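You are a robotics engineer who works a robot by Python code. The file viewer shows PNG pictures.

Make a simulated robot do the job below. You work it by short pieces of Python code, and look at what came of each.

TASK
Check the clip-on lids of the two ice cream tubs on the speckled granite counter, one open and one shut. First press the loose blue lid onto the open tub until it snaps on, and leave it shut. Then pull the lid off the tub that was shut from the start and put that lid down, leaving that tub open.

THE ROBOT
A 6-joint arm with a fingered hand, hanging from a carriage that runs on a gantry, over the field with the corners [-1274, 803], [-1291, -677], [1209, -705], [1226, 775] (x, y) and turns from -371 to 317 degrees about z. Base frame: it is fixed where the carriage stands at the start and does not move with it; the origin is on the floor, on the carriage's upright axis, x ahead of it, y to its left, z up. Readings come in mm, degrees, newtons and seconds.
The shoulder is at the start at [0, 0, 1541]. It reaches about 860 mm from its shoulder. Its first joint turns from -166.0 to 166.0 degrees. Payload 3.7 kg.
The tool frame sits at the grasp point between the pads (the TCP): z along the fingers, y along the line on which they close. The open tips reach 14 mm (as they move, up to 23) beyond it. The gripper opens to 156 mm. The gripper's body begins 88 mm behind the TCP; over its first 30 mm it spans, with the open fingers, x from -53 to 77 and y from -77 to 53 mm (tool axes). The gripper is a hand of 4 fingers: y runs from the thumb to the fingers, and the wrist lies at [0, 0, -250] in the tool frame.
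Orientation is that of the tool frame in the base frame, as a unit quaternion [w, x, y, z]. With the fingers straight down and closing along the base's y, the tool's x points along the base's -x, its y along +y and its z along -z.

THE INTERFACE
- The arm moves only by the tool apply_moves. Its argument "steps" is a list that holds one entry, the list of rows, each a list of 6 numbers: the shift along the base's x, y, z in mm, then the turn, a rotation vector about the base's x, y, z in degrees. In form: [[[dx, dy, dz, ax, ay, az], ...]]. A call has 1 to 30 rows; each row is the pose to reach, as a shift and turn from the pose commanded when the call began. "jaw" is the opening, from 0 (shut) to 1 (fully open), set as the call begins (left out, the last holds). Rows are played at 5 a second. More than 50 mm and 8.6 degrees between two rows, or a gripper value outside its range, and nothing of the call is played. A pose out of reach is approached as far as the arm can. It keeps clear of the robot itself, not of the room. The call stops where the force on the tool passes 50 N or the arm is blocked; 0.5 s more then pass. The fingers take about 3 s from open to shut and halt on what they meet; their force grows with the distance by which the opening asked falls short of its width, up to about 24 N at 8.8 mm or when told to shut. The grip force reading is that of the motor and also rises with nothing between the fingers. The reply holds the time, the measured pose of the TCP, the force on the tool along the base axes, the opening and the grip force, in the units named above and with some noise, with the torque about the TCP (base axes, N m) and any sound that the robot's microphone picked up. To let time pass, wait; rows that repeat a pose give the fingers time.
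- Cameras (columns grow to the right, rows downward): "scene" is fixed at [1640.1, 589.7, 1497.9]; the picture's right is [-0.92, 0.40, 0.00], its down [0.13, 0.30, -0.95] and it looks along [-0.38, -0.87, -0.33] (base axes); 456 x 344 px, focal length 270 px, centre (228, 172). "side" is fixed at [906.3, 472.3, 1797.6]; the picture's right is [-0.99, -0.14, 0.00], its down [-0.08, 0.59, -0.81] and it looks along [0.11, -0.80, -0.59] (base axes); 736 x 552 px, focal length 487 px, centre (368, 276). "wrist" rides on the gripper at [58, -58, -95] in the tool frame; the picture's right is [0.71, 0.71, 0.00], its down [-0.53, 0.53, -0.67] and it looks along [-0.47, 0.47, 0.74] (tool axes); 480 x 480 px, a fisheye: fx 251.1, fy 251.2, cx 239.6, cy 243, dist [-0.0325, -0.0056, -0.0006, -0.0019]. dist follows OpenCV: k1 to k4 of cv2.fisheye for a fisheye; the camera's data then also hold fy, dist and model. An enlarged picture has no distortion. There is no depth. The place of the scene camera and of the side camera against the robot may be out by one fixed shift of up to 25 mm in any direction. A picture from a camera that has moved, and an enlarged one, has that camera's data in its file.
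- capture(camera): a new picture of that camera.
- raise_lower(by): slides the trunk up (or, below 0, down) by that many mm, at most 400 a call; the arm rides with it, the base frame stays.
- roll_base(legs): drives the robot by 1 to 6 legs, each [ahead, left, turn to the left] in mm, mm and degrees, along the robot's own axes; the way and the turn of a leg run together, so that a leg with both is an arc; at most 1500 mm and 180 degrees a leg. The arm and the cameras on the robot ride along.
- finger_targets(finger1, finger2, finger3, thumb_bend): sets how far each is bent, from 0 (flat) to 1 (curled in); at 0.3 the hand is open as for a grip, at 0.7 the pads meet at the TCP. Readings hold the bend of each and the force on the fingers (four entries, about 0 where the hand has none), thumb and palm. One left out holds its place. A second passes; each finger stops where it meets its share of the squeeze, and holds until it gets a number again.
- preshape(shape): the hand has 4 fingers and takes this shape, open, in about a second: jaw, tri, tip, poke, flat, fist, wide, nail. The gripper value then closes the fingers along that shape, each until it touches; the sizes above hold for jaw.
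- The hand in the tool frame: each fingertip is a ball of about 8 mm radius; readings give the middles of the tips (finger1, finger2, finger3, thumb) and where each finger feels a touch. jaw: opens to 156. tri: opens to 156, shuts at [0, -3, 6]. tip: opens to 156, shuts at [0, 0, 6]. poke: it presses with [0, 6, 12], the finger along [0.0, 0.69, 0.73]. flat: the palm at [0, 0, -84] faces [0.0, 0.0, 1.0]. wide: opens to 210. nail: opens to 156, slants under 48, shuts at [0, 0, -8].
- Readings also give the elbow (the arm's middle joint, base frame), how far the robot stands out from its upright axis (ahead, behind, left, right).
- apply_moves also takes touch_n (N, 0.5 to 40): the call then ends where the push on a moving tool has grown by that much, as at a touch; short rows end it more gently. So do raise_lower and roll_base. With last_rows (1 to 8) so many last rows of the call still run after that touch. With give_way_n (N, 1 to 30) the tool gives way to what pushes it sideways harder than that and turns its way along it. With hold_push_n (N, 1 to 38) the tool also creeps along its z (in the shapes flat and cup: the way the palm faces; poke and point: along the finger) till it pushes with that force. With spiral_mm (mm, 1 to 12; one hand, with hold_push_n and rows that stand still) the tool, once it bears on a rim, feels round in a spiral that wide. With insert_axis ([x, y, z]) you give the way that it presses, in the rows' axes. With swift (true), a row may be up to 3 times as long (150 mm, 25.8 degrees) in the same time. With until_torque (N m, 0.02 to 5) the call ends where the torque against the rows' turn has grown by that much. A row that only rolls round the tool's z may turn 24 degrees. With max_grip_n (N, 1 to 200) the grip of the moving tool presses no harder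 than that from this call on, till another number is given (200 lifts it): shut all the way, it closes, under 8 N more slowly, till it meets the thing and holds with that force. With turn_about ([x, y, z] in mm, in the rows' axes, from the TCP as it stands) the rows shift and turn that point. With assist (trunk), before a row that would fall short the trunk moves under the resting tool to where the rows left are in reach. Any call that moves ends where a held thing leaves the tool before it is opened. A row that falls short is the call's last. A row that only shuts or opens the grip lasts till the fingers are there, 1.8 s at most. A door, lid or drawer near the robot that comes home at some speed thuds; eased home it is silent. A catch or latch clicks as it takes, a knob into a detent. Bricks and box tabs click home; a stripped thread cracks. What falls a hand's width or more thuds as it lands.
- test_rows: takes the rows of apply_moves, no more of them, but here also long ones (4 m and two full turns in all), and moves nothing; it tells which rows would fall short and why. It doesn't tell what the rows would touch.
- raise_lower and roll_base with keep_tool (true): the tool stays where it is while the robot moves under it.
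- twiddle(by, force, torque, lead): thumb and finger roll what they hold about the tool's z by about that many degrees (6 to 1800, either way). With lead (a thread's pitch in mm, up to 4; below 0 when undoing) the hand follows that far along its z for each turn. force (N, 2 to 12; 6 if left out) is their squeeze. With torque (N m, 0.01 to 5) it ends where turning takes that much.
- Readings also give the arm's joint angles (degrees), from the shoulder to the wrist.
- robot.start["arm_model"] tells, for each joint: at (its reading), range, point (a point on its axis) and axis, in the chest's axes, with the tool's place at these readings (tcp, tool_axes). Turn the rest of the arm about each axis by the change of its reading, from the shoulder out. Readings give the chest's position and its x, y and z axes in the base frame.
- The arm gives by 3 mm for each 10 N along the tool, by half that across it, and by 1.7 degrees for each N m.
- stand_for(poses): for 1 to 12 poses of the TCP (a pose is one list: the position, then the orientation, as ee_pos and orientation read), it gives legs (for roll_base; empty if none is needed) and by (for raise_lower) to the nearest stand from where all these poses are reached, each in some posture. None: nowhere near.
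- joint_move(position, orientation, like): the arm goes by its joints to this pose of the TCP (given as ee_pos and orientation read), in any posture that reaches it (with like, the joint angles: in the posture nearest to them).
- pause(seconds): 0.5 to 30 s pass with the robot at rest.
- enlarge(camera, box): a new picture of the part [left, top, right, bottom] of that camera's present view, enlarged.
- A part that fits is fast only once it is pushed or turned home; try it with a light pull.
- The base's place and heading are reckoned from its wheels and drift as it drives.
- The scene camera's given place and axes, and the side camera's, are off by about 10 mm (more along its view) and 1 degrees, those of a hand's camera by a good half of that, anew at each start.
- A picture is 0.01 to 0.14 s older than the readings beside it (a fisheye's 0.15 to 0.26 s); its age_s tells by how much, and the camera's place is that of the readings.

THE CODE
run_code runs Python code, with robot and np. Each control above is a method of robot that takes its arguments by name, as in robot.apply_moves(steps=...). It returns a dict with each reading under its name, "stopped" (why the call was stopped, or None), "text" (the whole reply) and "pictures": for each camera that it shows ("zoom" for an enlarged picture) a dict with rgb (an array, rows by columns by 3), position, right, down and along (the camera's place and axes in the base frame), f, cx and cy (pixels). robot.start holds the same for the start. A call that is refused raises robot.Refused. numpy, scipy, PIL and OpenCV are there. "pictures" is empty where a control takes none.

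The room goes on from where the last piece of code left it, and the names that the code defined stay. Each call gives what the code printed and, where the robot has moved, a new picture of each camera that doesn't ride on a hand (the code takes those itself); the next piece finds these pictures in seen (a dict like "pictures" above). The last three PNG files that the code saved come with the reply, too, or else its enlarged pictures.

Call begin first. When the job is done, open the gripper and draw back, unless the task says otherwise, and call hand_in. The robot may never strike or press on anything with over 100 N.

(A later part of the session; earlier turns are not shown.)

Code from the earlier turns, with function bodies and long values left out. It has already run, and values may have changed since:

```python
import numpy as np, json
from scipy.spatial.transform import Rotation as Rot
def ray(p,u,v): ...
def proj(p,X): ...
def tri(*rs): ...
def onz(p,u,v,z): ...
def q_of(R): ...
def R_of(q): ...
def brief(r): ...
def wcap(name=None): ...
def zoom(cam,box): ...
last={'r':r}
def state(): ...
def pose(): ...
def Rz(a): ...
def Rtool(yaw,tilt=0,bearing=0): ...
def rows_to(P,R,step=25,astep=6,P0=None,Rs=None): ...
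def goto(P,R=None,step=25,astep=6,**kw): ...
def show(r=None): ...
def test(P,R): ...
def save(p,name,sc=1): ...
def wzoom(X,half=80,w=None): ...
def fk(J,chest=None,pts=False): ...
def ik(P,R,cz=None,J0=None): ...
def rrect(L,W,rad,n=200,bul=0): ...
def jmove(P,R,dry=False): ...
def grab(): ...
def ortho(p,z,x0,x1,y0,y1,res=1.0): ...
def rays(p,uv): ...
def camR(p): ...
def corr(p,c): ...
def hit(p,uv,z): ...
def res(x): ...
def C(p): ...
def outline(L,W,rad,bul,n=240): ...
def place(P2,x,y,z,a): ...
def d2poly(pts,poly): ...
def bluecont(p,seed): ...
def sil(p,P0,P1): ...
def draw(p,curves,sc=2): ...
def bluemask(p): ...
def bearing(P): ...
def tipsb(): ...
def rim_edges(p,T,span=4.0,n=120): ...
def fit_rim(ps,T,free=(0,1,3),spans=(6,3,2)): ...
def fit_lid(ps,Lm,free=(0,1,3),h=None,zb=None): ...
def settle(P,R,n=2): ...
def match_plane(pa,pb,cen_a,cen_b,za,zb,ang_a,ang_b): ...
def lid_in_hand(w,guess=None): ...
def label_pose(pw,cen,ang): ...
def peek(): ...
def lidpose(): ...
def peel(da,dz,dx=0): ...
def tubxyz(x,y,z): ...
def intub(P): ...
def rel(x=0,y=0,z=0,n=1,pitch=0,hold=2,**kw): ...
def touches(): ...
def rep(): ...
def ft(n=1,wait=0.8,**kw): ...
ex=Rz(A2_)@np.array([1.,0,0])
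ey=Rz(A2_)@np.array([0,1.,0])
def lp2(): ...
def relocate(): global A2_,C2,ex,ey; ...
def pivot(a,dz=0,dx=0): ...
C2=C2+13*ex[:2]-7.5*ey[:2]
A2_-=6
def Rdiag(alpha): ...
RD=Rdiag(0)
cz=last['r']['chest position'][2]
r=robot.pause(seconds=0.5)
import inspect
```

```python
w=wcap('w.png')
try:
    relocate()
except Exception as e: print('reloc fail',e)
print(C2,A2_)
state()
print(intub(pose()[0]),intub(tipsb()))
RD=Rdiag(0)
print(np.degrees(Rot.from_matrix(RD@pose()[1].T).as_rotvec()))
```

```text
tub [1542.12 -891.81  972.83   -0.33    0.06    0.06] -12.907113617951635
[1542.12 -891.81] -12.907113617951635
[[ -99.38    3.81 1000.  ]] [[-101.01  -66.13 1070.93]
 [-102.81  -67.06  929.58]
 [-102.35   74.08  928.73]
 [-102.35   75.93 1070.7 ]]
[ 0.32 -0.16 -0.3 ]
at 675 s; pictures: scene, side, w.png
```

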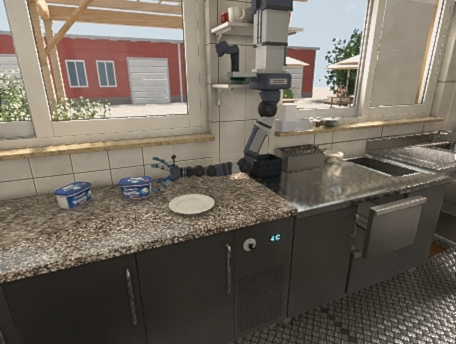

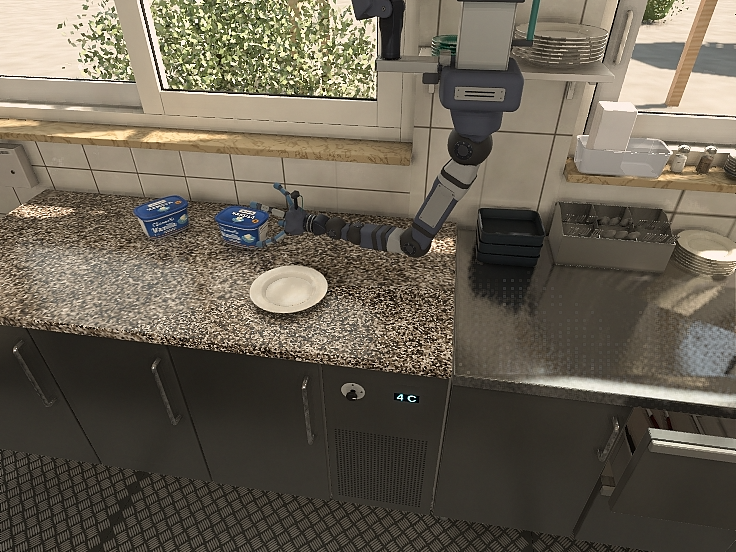

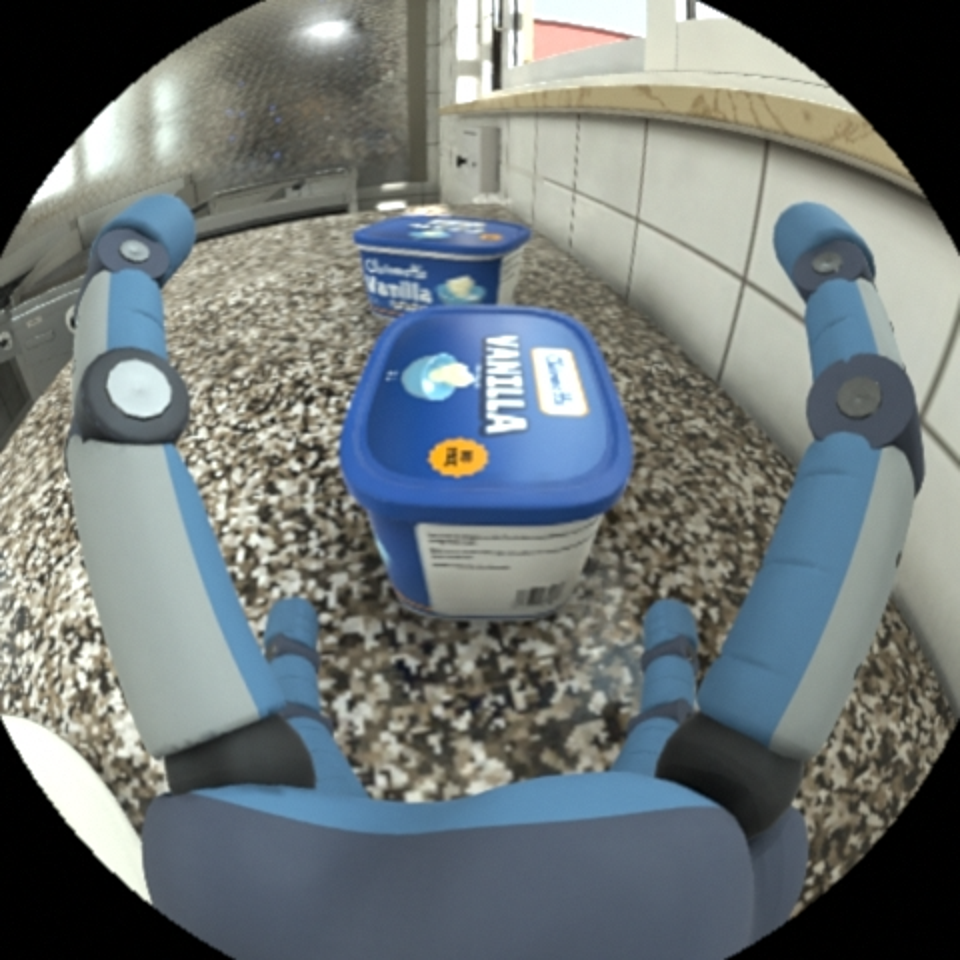

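```python
r=goto(tubxyz(-95,0,998),RD,step=10); rep()
r=goto(tubxyz(-60,0,998),RD,step=6,touch_n=2); rep(); print(intub(tipsb()))
if not r['stopped']:
    r=goto(tubxyz(-30,0,998),RD,step=4,touch_n=2); rep(); print(intub(tipsb()))
print(lp2())
peek(); w=wcap('w.png')
```

```text
tcp [-94.43  -1.21 997.5 ] F [0.2, 0.5, -0.4] M [0.02, -0.01, 0.0] ff [0.1, 0.0, 0.0, 0.1, 0.0, 0.2] touch [] HEARD None None
tcp [-60.42   0.33 998.8 ] F [0.7, -0.9, -0.1] M [-0.01, 0.01, 0.03] ff [0.0, 0.0, 0.0, 0.0, 0.1, 0.0] touch [] HEARD None None
[[ -62.58  -69.75 1069.58]
 [ -64.1   -70.38  928.23]
 [ -62.85   70.76  927.67]
 [ -63.13   72.31 1069.65]]
tcp [-29.68   0.5  998.  ] F [-0.4, 0.5, -0.4] M [0.02, -0.02, -0.02] ff [0.0, 0.0, 0.0, 0.0, 0.0, 0.0] touch [] HEARD None None
[[ -31.57  -70.22 1068.15]
 [ -32.58  -69.61  926.79]
 [ -32.39   71.53  927.48]
 [ -33.18   71.83 1069.47]]
[  4.11   1.13 974.95  -0.44  -0.15  -0.04]
at 679 s; pictures: scene, side, z2.png, z1.png, w.png
```

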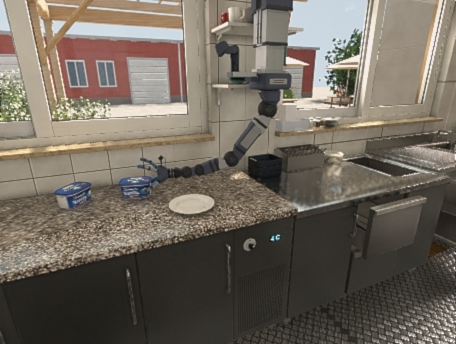

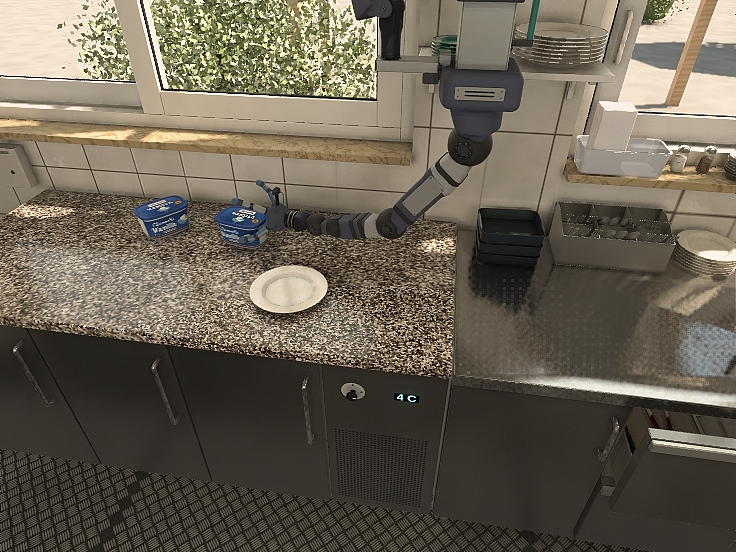

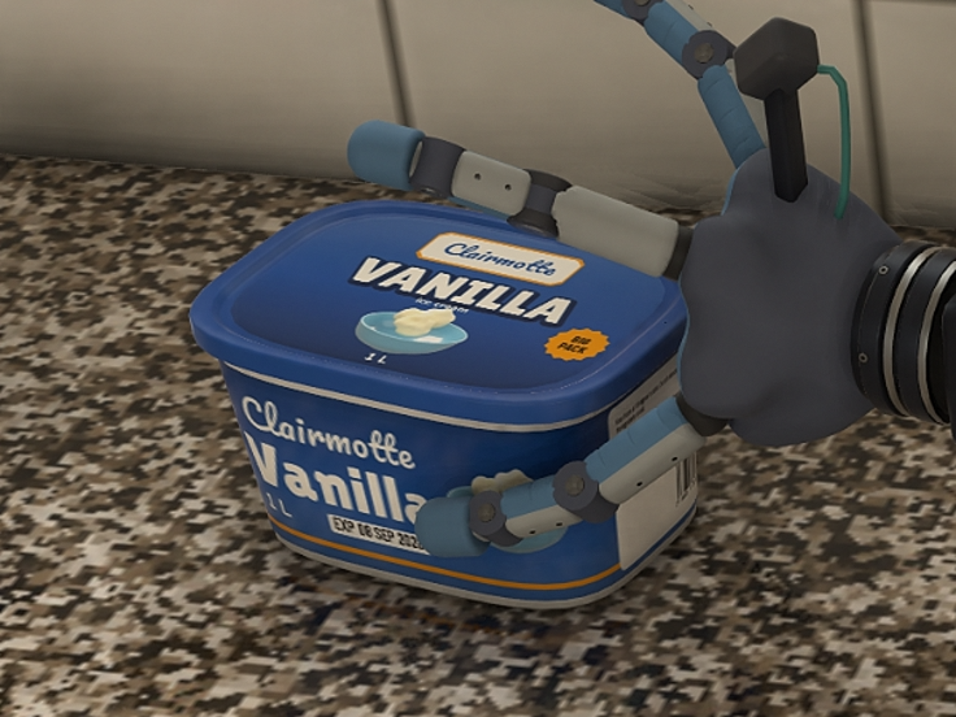

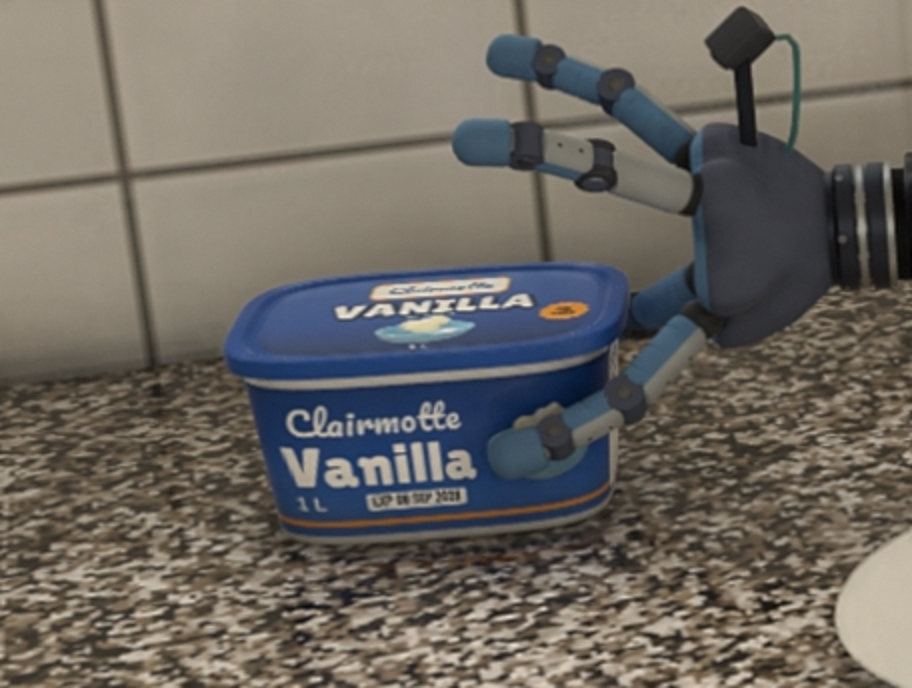

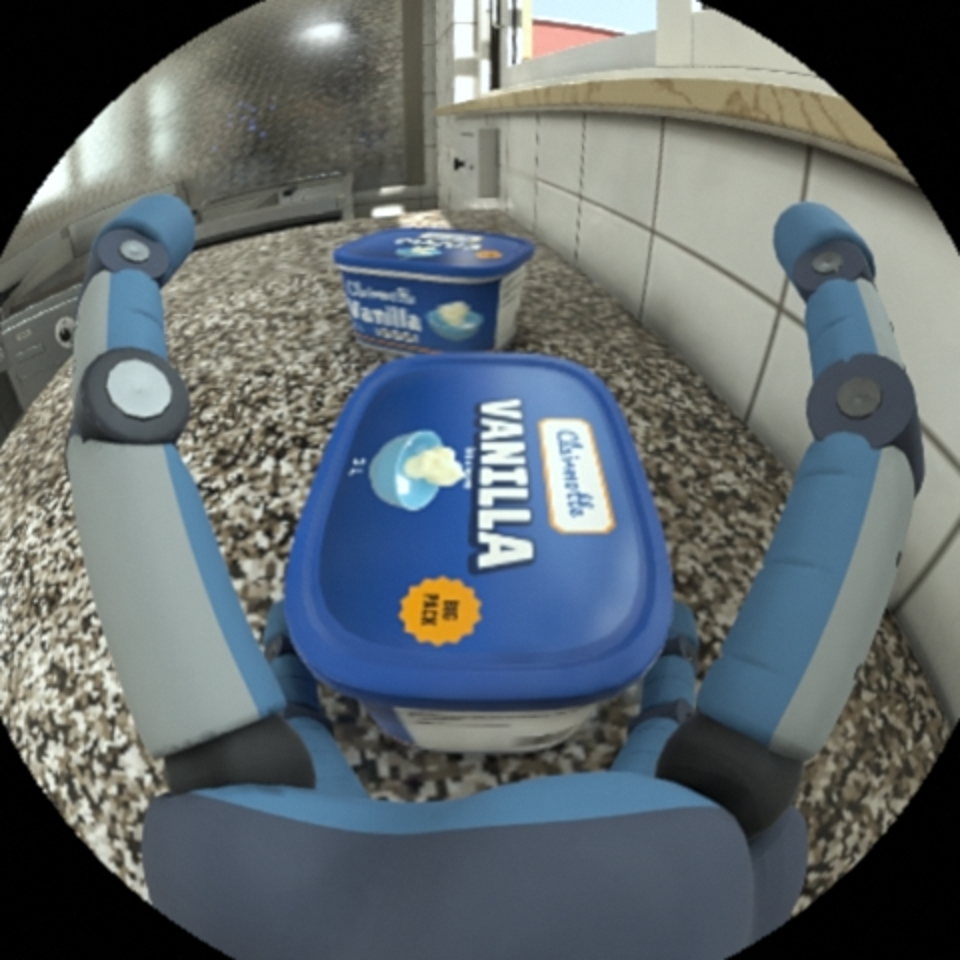

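```python
for j in [0.82,0.78,0.75,0.73]:
    r=rel(hold=3,jaw=j); print(j, r['gripper_width'], r['grip_force']); rep(); print(intub(tipsb())[1:3])
peek()
```

```text
0.82 170.4 0.0
tcp [-29.87   0.45 998.  ] F [-0.05, -0.08, -0.03] M [0.02, 0.06, 0.02] ff [0.0, 0.1, 0.1, 0.0, 0.0, 0.1] touch [] HEARD None None
[[-27.58 -66.   930.27]
 [-28.38  67.29 931.18]]
0.78 162.4 0.1
tcp [-29.87   0.45 998.  ] F [-0.1, 0.0, -0.19] M [0.02, 0.01, -0.02] ff [0.1, 0.0, 0.1, 0.0, 0.0, 0.0] touch [] HEARD None None
[[-25.56 -62.32 933.81]
 [-26.8   64.88 934.86]]
0.75 156.1 0.0
tcp [-30.11   0.6  998.2 ] F [-0.29, 0.63, -0.52] M [0.01, 0.02, -0.05] ff [0.1, 0.5, 0.9, 0.1, 0.0, 0.0] touch [None, [-65.6, -44.9, 945.0], [-64.7, 46.2, 945.0], None] HEARD None None
[[-23.11 -61.46 935.57]
 [-26.24  63.82 936.4 ]]
0.73 154.0 0.0
tcp [-29.18   1.02 997.5 ] F [-0.25, 0.6, -0.48] M [0.11, -0.01, -0.05] ff [0.1, 1.5, 2.8, 0.1, 0.1, 0.0] touch [None, [-29.1, -51.3, 937.3], [-29.4, 55.0, 938.7], None] HEARD None None
[[-23.2  -57.6  937.51]
 [-23.6   62.68 936.96]]
at 687 s; pictures: scene, side, z2.png, z1.png
```

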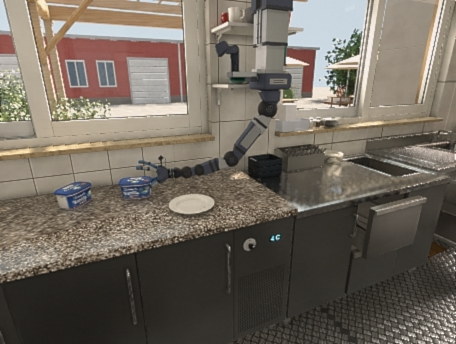

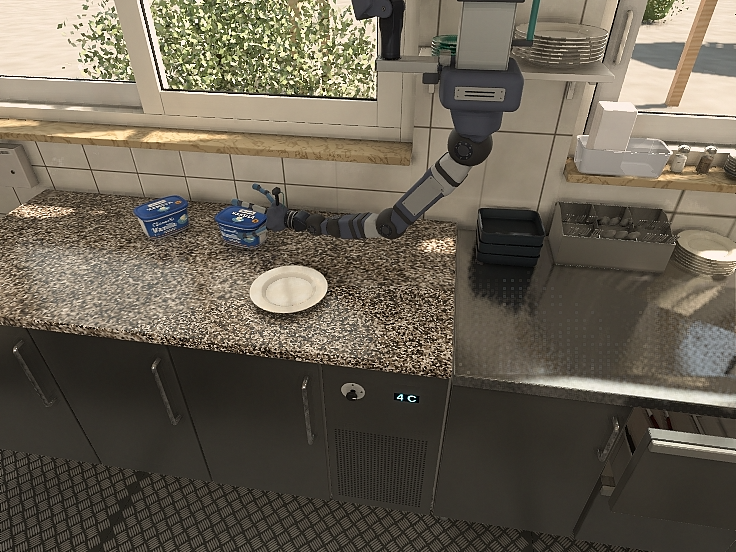

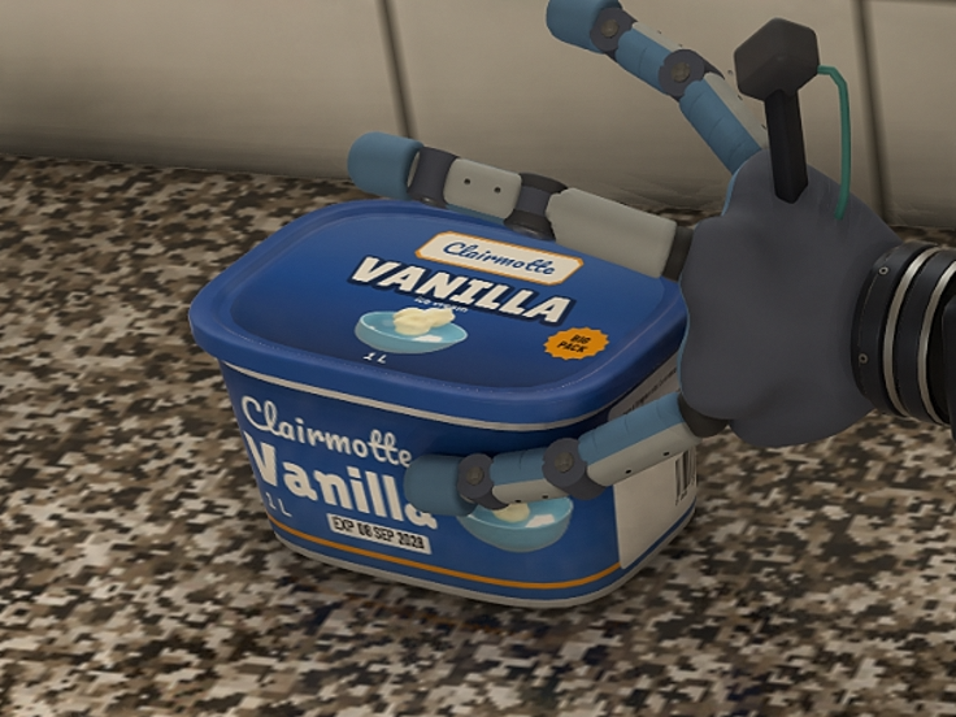

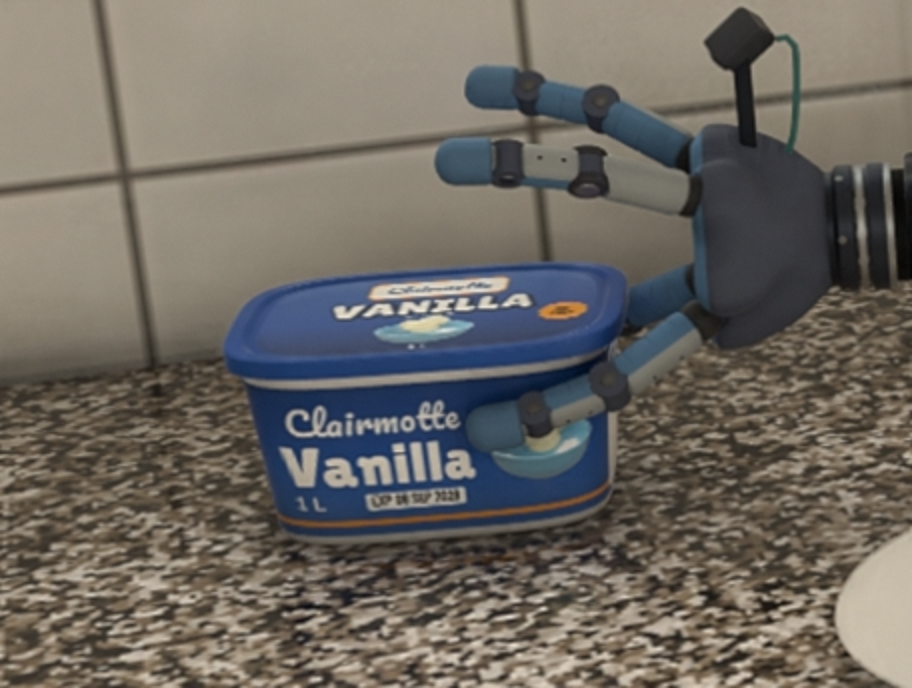

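```python
r=rel(hold=3,jaw=0.76); rep()
for k in range(6):
    r=rel(z=1.5,hold=3); rep()
    if r['mean force'][2]<-1.6: break
print(intub(tipsb())[1:3]); print(lp2())
peek()
```

```text
tcp [-29.26   0.9  997.3 ] F [-0.25, 0.95, 0.77] M [0.05, 0.0, 0.03] ff [0.1, 0.0, 1.0, 0.1, 0.0, 0.0] touch [None, None, [-63.6, 47.3, 944.4], None] HEARD None None
tcp [-30.22   1.09 998.3 ] F [-0.01, 0.81, -0.42] M [0.02, 0.0, -0.04] ff [0.1, 0.1, 0.5, 0.0, 0.0, 0.1] touch [None, None, [-29.3, 54.8, 938.4], None] HEARD None None
tcp [ -30.01    1.04 1000.6 ] F [-0.05, -0.24, 0.02] M [-0.05, -0.01, 0.03] ff [0.1, 0.6, 0.0, 0.0, 0.1, 0.0] touch [None, [-63.5, -45.4, 946.7], None, None] HEARD None None
tcp [ -29.45    0.86 1002.4 ] F [-0.51, -0.16, -0.42] M [-0.06, 0.0, 0.0] ff [0.1, 0.7, 0.3, 0.1, 0.0, 0.0] touch [None, [-64.2, -45.1, 948.9], None, None] HEARD None None
tcp [ -29.98    0.02 1003.3 ] F [-0.64, -0.83, -0.68] M [-0.03, 0.04, -0.01] ff [0.0, 1.3, 0.2, 0.0, 0.0, 0.1] touch [None, [-64.3, -46.6, 949.5], None, None] HEARD None None
tcp [ -29.93   -0.18 1004.3 ] F [-0.31, -0.47, -0.32] M [-0.04, 0.0, 0.05] ff [0.0, 1.0, 0.4, 0.1, 0.0, 0.1] touch [None, [-29.3, -54.3, 944.2], [-65.0, 44.9, 950.9], None] HEARD None None
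tcp [ -30.74   -0.26 1005.1 ] F [-0.45, -0.59, -0.45] M [-0.01, 0.04, 0.01] ff [0.0, 1.5, 0.5, 0.0, 0.0, 0.0] touch [None, [-64.1, -45.3, 952.4], None, None] HEARD None None
[[-25.85 -62.39 942.25]
 [-26.15  62.41 943.58]]
[  2.75  -0.62 972.75  -0.36  -0.11   0.59]
at 695 s; pictures: scene, side, z2.png, z1.png
```

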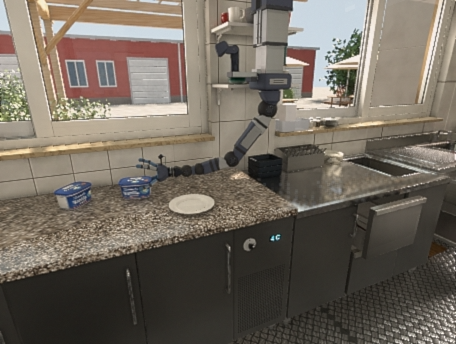

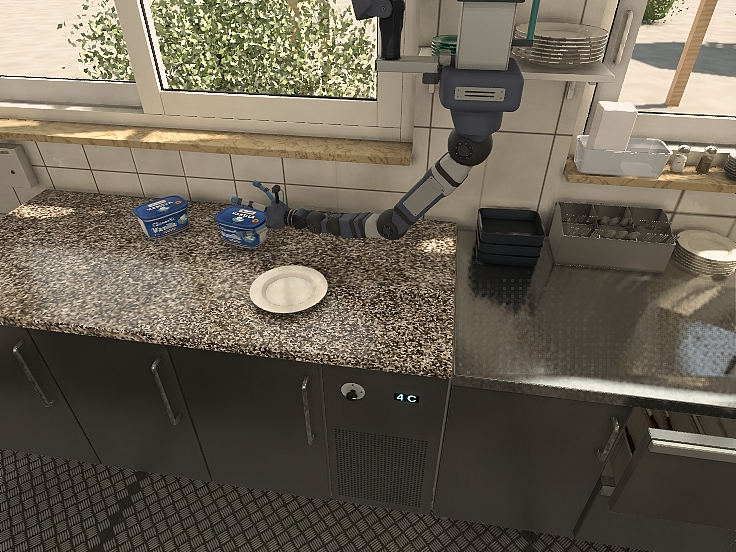

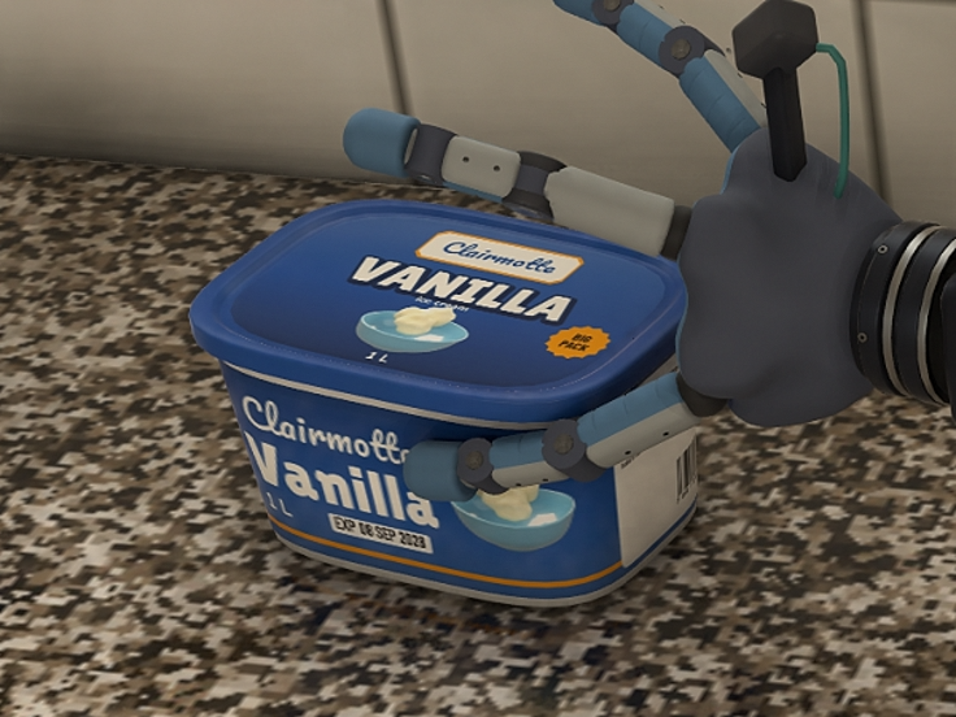

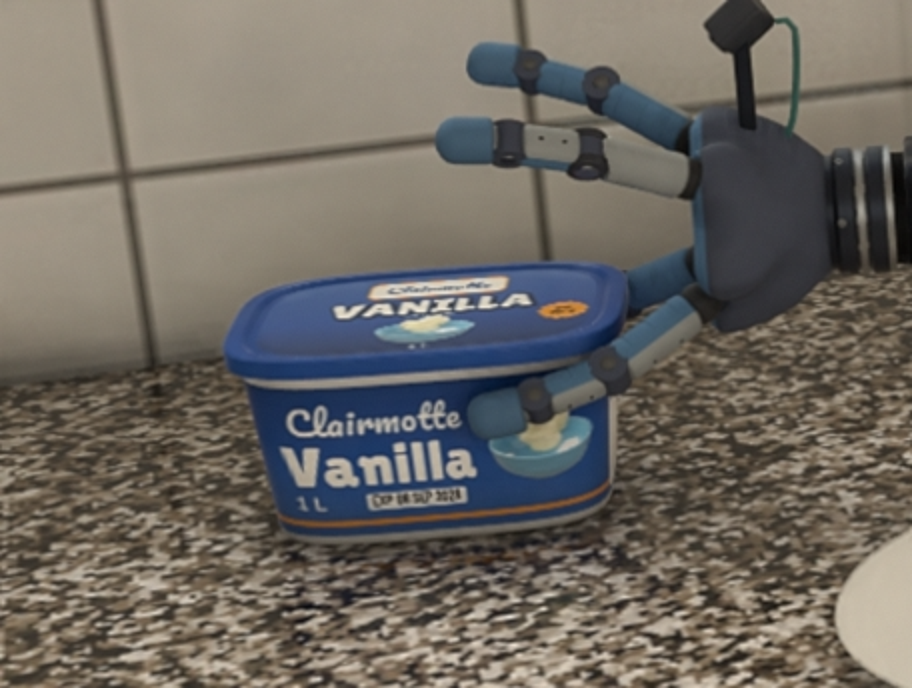

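```python
r=rel(x=-2,y=0.5,hold=3); rep()
for k in range(6):
    r=rel(z=1.2,hold=3); rep()
    if r['mean force'][2]<-1.6: break
print(intub(tipsb())[1:3]); print(lp2())
peek()
```

```text
tcp [ -31.77   -1.11 1006.6 ] F [0.05, -0.76, -0.45] M [-0.05, -0.01, 0.03] ff [0.0, 0.7, 0.3, 0.0, 0.1, 0.0] touch [None, [-29.7, -54.6, 945.6], None, None] HEARD None None
tcp [ -32.88    0.58 1008.4 ] F [0.02, 0.39, -0.53] M [-0.04, 0.0, 0.01] ff [0.0, 0.5, 0.4, 0.0, 0.0, 0.0] touch [] HEARD None None
tcp [ -32.49    0.67 1009.3 ] F [-0.28, -0.37, -1.21] M [-0.02, -0.01, -0.01] ff [0.1, 0.6, 0.3, 0.0, 0.0, 0.0] touch [None, [-30.5, -52.2, 948.3], [-70.8, 51.1, 962.4], None] HEARD None None
tcp [ -32.89   -0.24 1010.8 ] F [-0.28, -0.35, -2.46] M [-0.08, -0.04, 0.02] ff [0.0, 1.6, 1.9, 0.0, 0.0, 0.1] touch [None, [-69.2, -48.9, 962.2], [-70.4, 49.8, 963.1], None] HEARD None None
[[-26.47 -61.96 948.86]
 [-28.08  63.19 948.35]]
[  2.08  -0.06 972.45  -0.27   0.13   0.54]
at 699 s; pictures: scene, side, z2.png, z1.png
```

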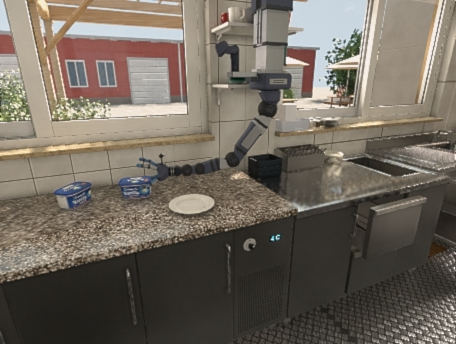

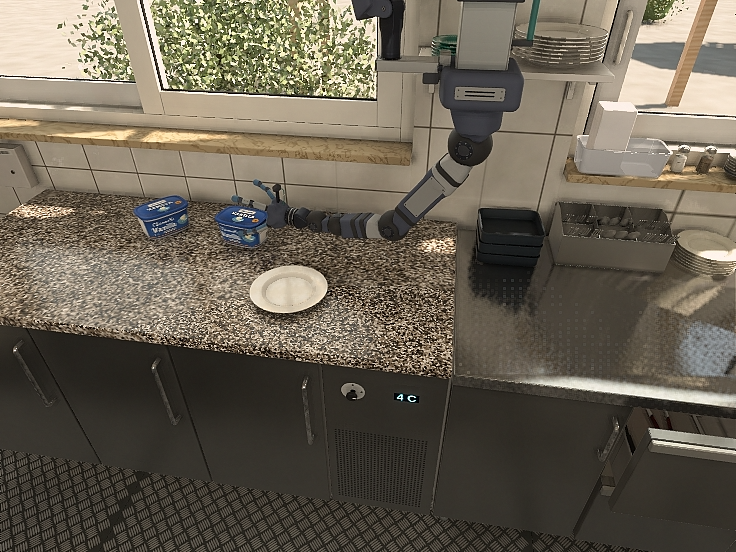

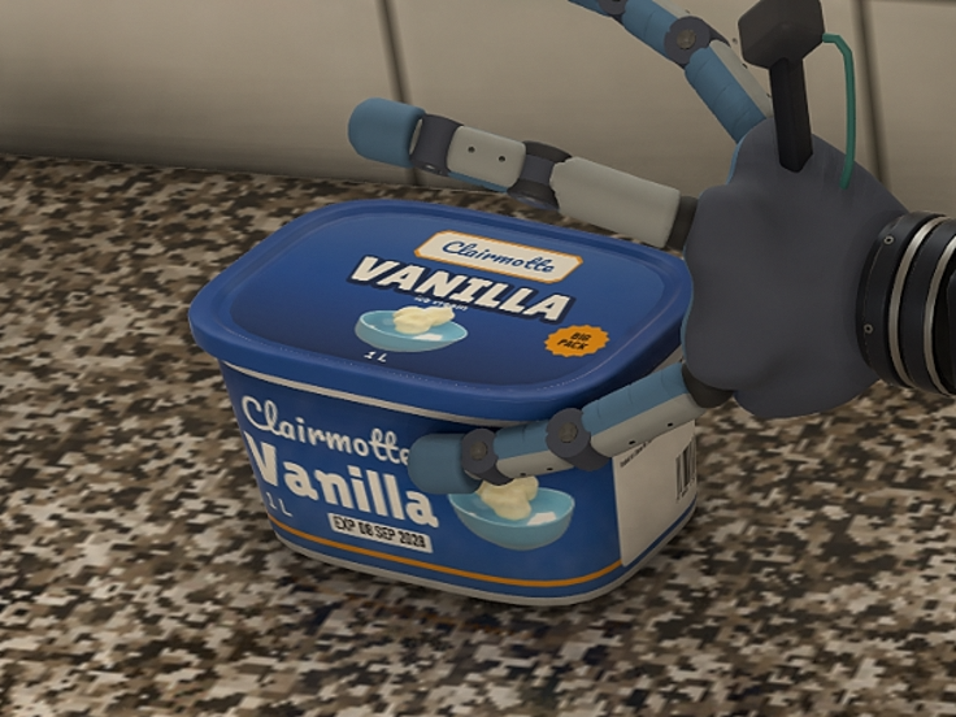

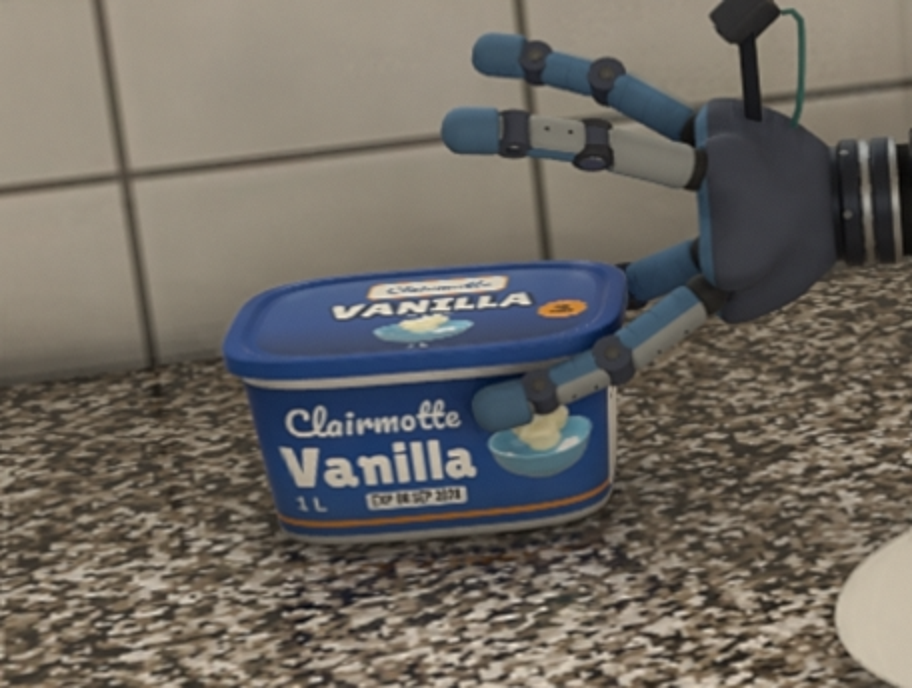

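```python
r=rel(z=-3,hold=3); rep()
for j in [0.73,0.71,0.69,0.67,0.65]:
    r=rel(hold=3,jaw=j); print(j, r['gripper_width'], r['grip_force']); rep(); l=lp2(); print('   ',l, intub(tipsb())[1:3].round(1).tolist())
    if l is not None and l[0]>6: break
peek()
```

```text
tcp [ -32.16    0.13 1009.2 ] F [-1.07, 0.86, -0.74] M [0.07, -0.02, -0.03] ff [0.1, 0.5, 0.9, 0.0, 0.1, 0.0] touch [None, [-29.8, -53.8, 949.4], [-30.4, 54.4, 949.3], None] HEARD None None
0.73 154.4 0.1
tcp [ -32.14    0.04 1009.2 ] F [-0.17, 0.21, -1.29] M [-0.05, -0.01, 0.01] ff [0.0, 1.7, 2.2, 0.0, 0.0, 0.0] touch [None, [-29.7, -54.1, 948.9], [-29.7, 54.7, 949.5], None] HEARD None None
    [  1.6   -0.38 973.48  -0.17  -0.02   0.55] [[-25.7, -60.4, 947.4], [-26.6, 61.3, 949.0]]
0.71 149.1 0.1
tcp [ -30.61    0.08 1009.3 ] F [0.33, -0.18, -1.28] M [-0.04, -0.07, 0.05] ff [0.0, 2.7, 2.9, 0.0, 0.1, 0.0] touch [None, [-28.4, -54.5, 949.4], [-28.8, 53.8, 948.8], None] HEARD None None
    [  1.74  -0.05 971.51  -0.15   0.09   0.49] [[-25.5, -59.6, 947.7], [-25.8, 60.7, 948.0]]
0.69 146.1 0.0
tcp [ -33.04   -0.07 1008.  ] F [-0.37, 0.05, -0.58] M [-0.03, 0.05, 0.03] ff [0.0, 4.8, 5.2, 0.0, 0.0, 0.0] touch [None, [-30.0, -53.1, 949.2], [-31.6, 54.5, 951.2], None] HEARD None None
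    [  1.35  -0.7  972.82  -0.27   0.01   0.56] [[-27.3, -59.5, 949.2], [-28.5, 60.4, 949.4]]
0.67 142.3 0.0
tcp [ -31.55    0.17 1009.5 ] F [-0.44, 0.25, -0.91] M [-0.04, 0.02, 0.03] ff [0.0, 6.5, 6.8, 0.0, 0.1, 0.0] touch [None, [-29.6, -53.8, 951.5], [-30.5, 54.9, 952.4], None] HEARD None None
    [  0.55   0.87 973.18  -0.3    0.06   0.6 ] [[-26.7, -60.7, 952.4], [-28.3, 60.4, 952.3]]
0.65 139.7 0.0
tcp [ -31.19   -0.06 1009.3 ] F [-0.45, 0.13, -0.56] M [0.09, 0.09, 0.03] ff [0.0, 8.6, 8.3, 0.0, 0.0, 0.1] touch [None, [-28.1, -54.1, 953.0], [-29.6, 54.5, 952.6], None] HEARD None None
    [ -1.23  -0.32 972.58  -0.26   0.19   0.66] [[-26.6, -59.4, 952.2], [-28.1, 60.2, 952.2]]
at 708 s; pictures: scene, side, z2.png, z1.png
```

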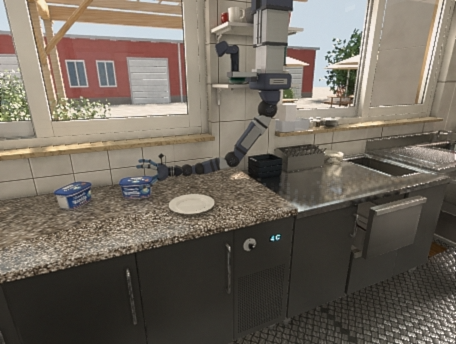

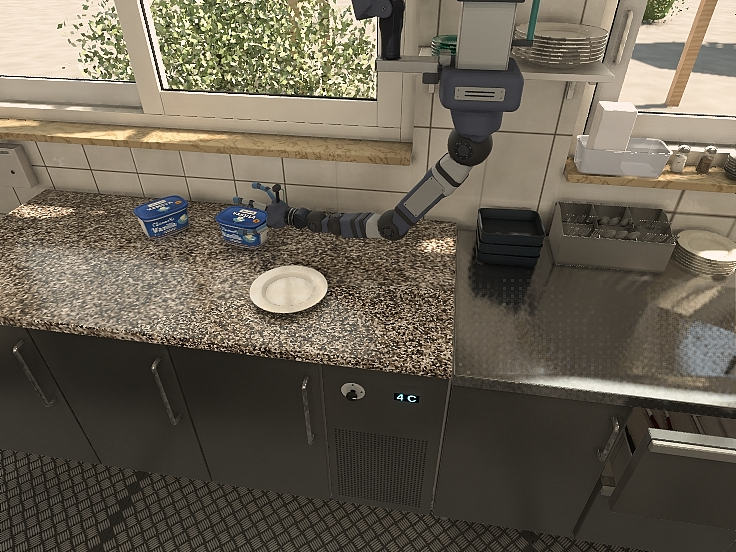

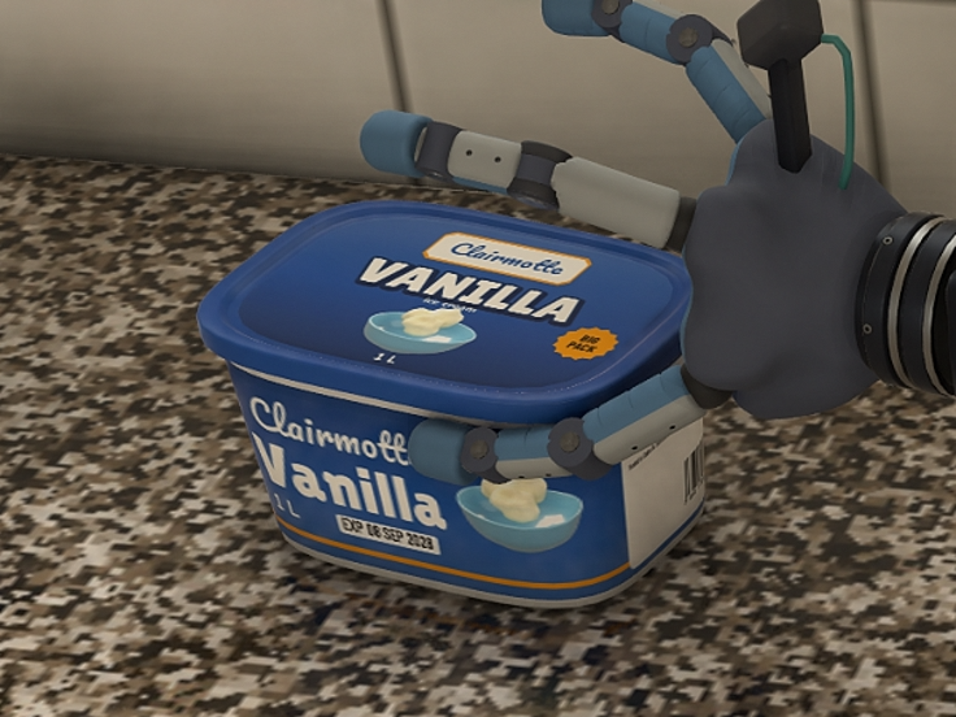

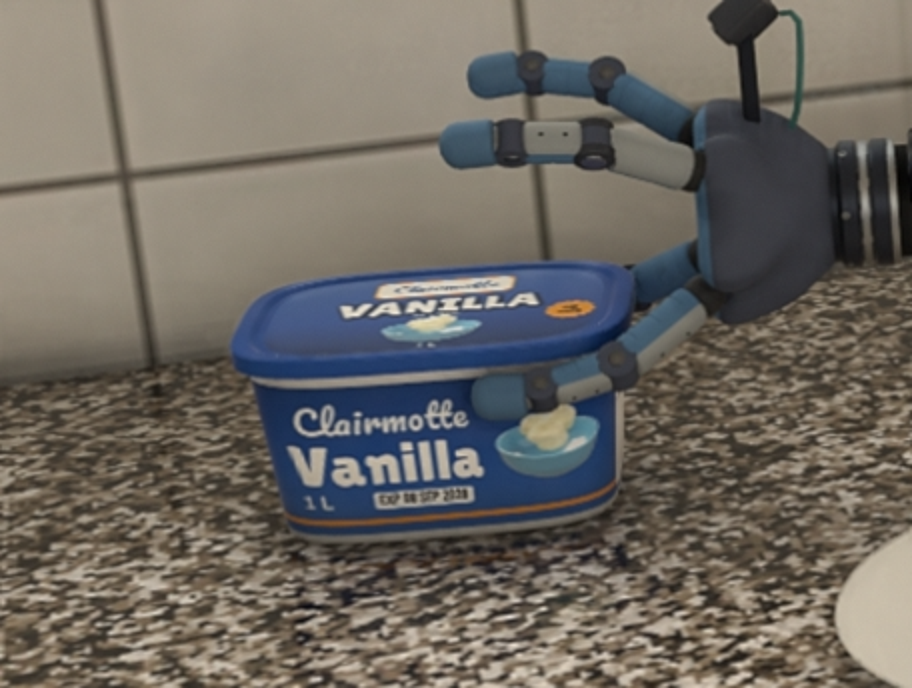

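```python
for j in [0.62,0.59,0.56]:
    r=rel(z=-0.7,hold=3,jaw=j); print(j, r['gripper_width'], r['grip_force']); rep(); l=lp2(); print('   ',l, intub(tipsb())[1:3].round(1).tolist())
    if l is not None and l[0]>6: break
peek()
```

```text
0.62 134.3 0.0
tcp [ -33.06   -1.3  1007.1 ] F [-1.26, 0.47, 2.35] M [0.02, 0.09, 0.03] ff [0.0, 18.0, 18.5, 0.0, 0.0, 0.1] touch [None, [-29.9, -55.2, 951.9], [-30.9, 53.2, 953.2], None] HEARD None None
    [ -2.58  -0.91 973.59  -0.08   0.18   0.68] [[-27.5, -58.8, 952.6], [-29.7, 57.3, 952.6]]
0.59 129.5 0.0
tcp [ -31.47    0.7  1005.9 ] F [-0.28, 0.05, -1.81] M [0.04, 0.03, 0.1] ff [0.1, 14.7, 14.8, 0.0, 0.1, 0.0] touch [None, [-27.8, -53.3, 952.5], [-28.2, 55.8, 953.4], None] HEARD None None
    [ -2.63   1.46 973.29  -0.34   0.15   0.77] [[-27.6, -57.3, 952.6], [-27.9, 60.9, 953.0]]
0.56 124.1 0.0
tcp [ -32.07   -0.26 1005.3 ] F [-0.7, 0.16, -3.35] M [0.01, 0.0, 0.01] ff [0.0, 16.2, 16.3, 0.0, 0.1, 0.0] touch [None, [-28.8, -54.1, 955.1], [-29.5, 54.2, 955.3], None] HEARD None None
    [ -3.54   1.14 971.82  -0.26  -0.01   0.76] [[-28.5, -58.7, 954.4], [-29.8, 60.5, 954.7]]
at 716 s; pictures: scene, side, z2.png, z1.png
```

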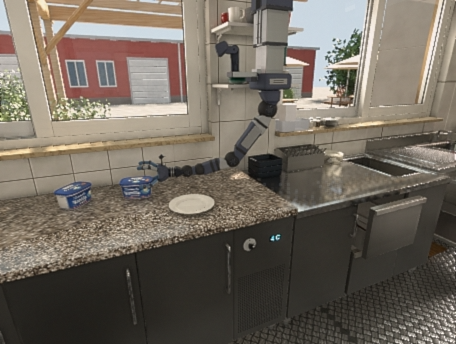

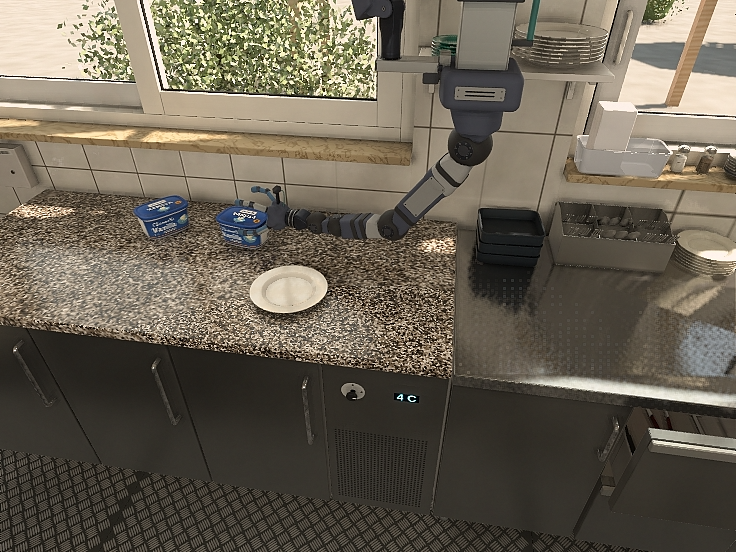

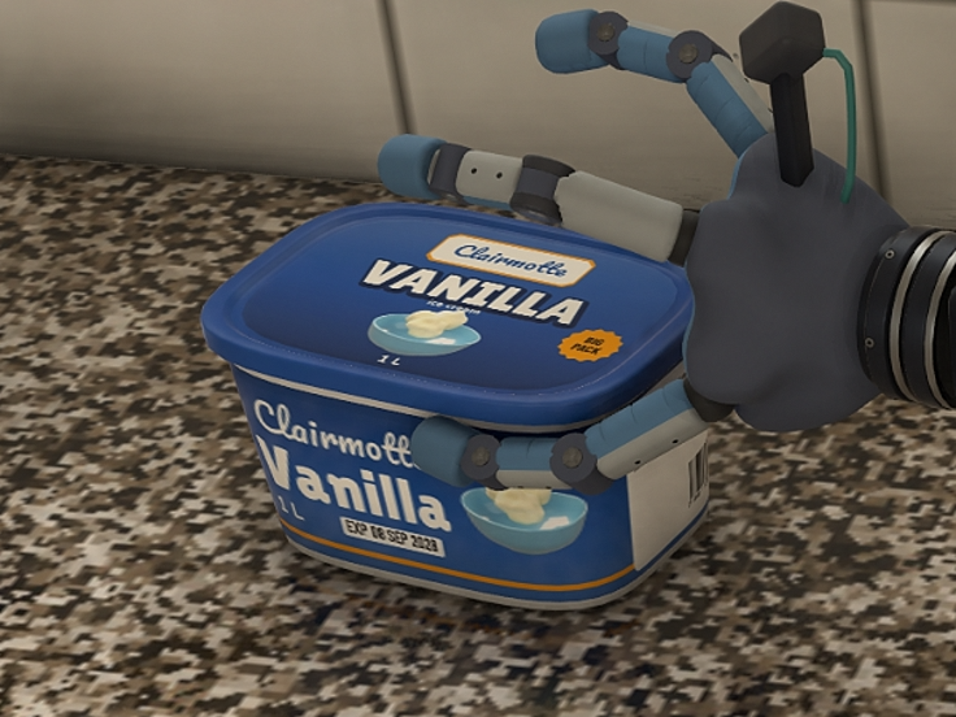

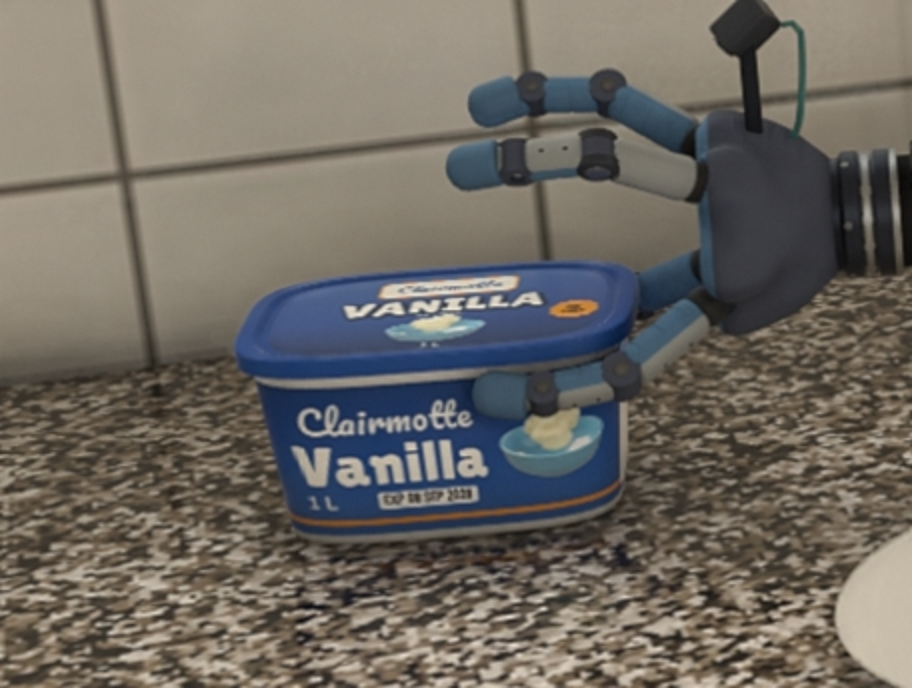

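```python
def piv2(a,dz=0,dx=0,n=2,hold=3,**kw):
    p,R=pose();h=tipsb()[1:3].mean(0);v=p-h
    v2=Rot.from_rotvec(ey*np.radians(a)).as_matrix()@v-v
    r=rel(x=float(v2@ex)+dx,z=float(v2[2])+dz,pitch=a,n=n,hold=hold,**kw);rep()
    l=lp2();print('    ',l,intub(tipsb())[1:3].round(1).tolist(),'pitch',round(-np.degrees(np.arcsin(pose()[1][2,2])),1));return r,l
for k in range(5):
    Fz=last['r']['mean force'][2]
    r,l=piv2(2,dz=-1.0 if Fz<2 else 0)
    if r.get('heard') or r['stopped']: break
    if l is not None and (abs(l[4])>3 or abs(l[0])>12): break
peek()
```

```text
tcp [ -31.55    1.5  1003.1 ] F [-0.75, 0.1, -3.92] M [-0.01, -0.03, 0.02] ff [0.1, 34.1, 34.1, 0.0, 0.0, 0.1] touch [None, [-28.1, -52.2, 954.8], [-29.8, 55.6, 956.0], None] HEARD None None
     [ -1.38   1.02 974.9   -0.15   1.27   0.7 ] [[-28.1, -56.9, 954.9], [-28.2, 61.0, 954.7]] pitch 1.8
tcp [ -28.82    0.8  1002.1 ] F [0.34, 0.14, -3.71] M [0.04, -0.01, 0.03] ff [0.1, 33.8, 33.8, 0.1, 0.1, 0.0] touch [None, [-27.6, -53.2, 955.0], [-28.2, 55.8, 954.6], None] HEARD None None
     [ -1.09   0.89 973.78   0.04   1.24   0.19] [[-27.4, -57.3, 954.3], [-26.3, 60.1, 954.6]] pitch 3.7
tcp [ -26.93    0.61 1001.3 ] F [0.56, -0.05, -4.15] M [0.0, -0.09, 0.0] ff [0.1, 33.7, 33.8, 0.0, 0.1, 0.1] touch [None, [-27.7, -53.2, 954.6], [-28.1, 56.9, 955.0], None] HEARD None None
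     [ -0.55  -0.75 974.85  -0.08   0.92   0.31] [[-26.5, -57.8, 955.1], [-26.2, 60.5, 954.2]] pitch 6.0
tcp [ -25.77    0.47 1001.  ] F [-1.16, 0.02, -2.66] M [-0.03, -0.04, 0.02] ff [0.0, 33.1, 33.2, 0.0, 0.1, 0.1] touch [None, [-27.0, -53.6, 956.2], [-26.7, 55.9, 955.8], None] HEARD None None
     [ -0.    -0.28 974.31  -0.15   0.89   0.17] [[-27.0, -57.8, 955.8], [-26.7, 59.5, 954.9]] pitch 7.6
tcp [-24.51   0.35 999.4 ] F [-0.34, 0.17, -2.44] M [0.0, -0.06, 0.02] ff [0.0, 33.1, 33.0, 0.1, 0.1, 0.1] touch [None, [-26.9, -53.0, 955.3], [-27.6, 55.3, 954.5], None] HEARD None None
     [ -0.56   0.26 974.76  -0.01   1.49   0.3 ] [[-27.6, -57.9, 954.3], [-27.5, 59.4, 954.5]] pitch 10.0
at 724 s; pictures: scene, side, z2.png, z1.png
```

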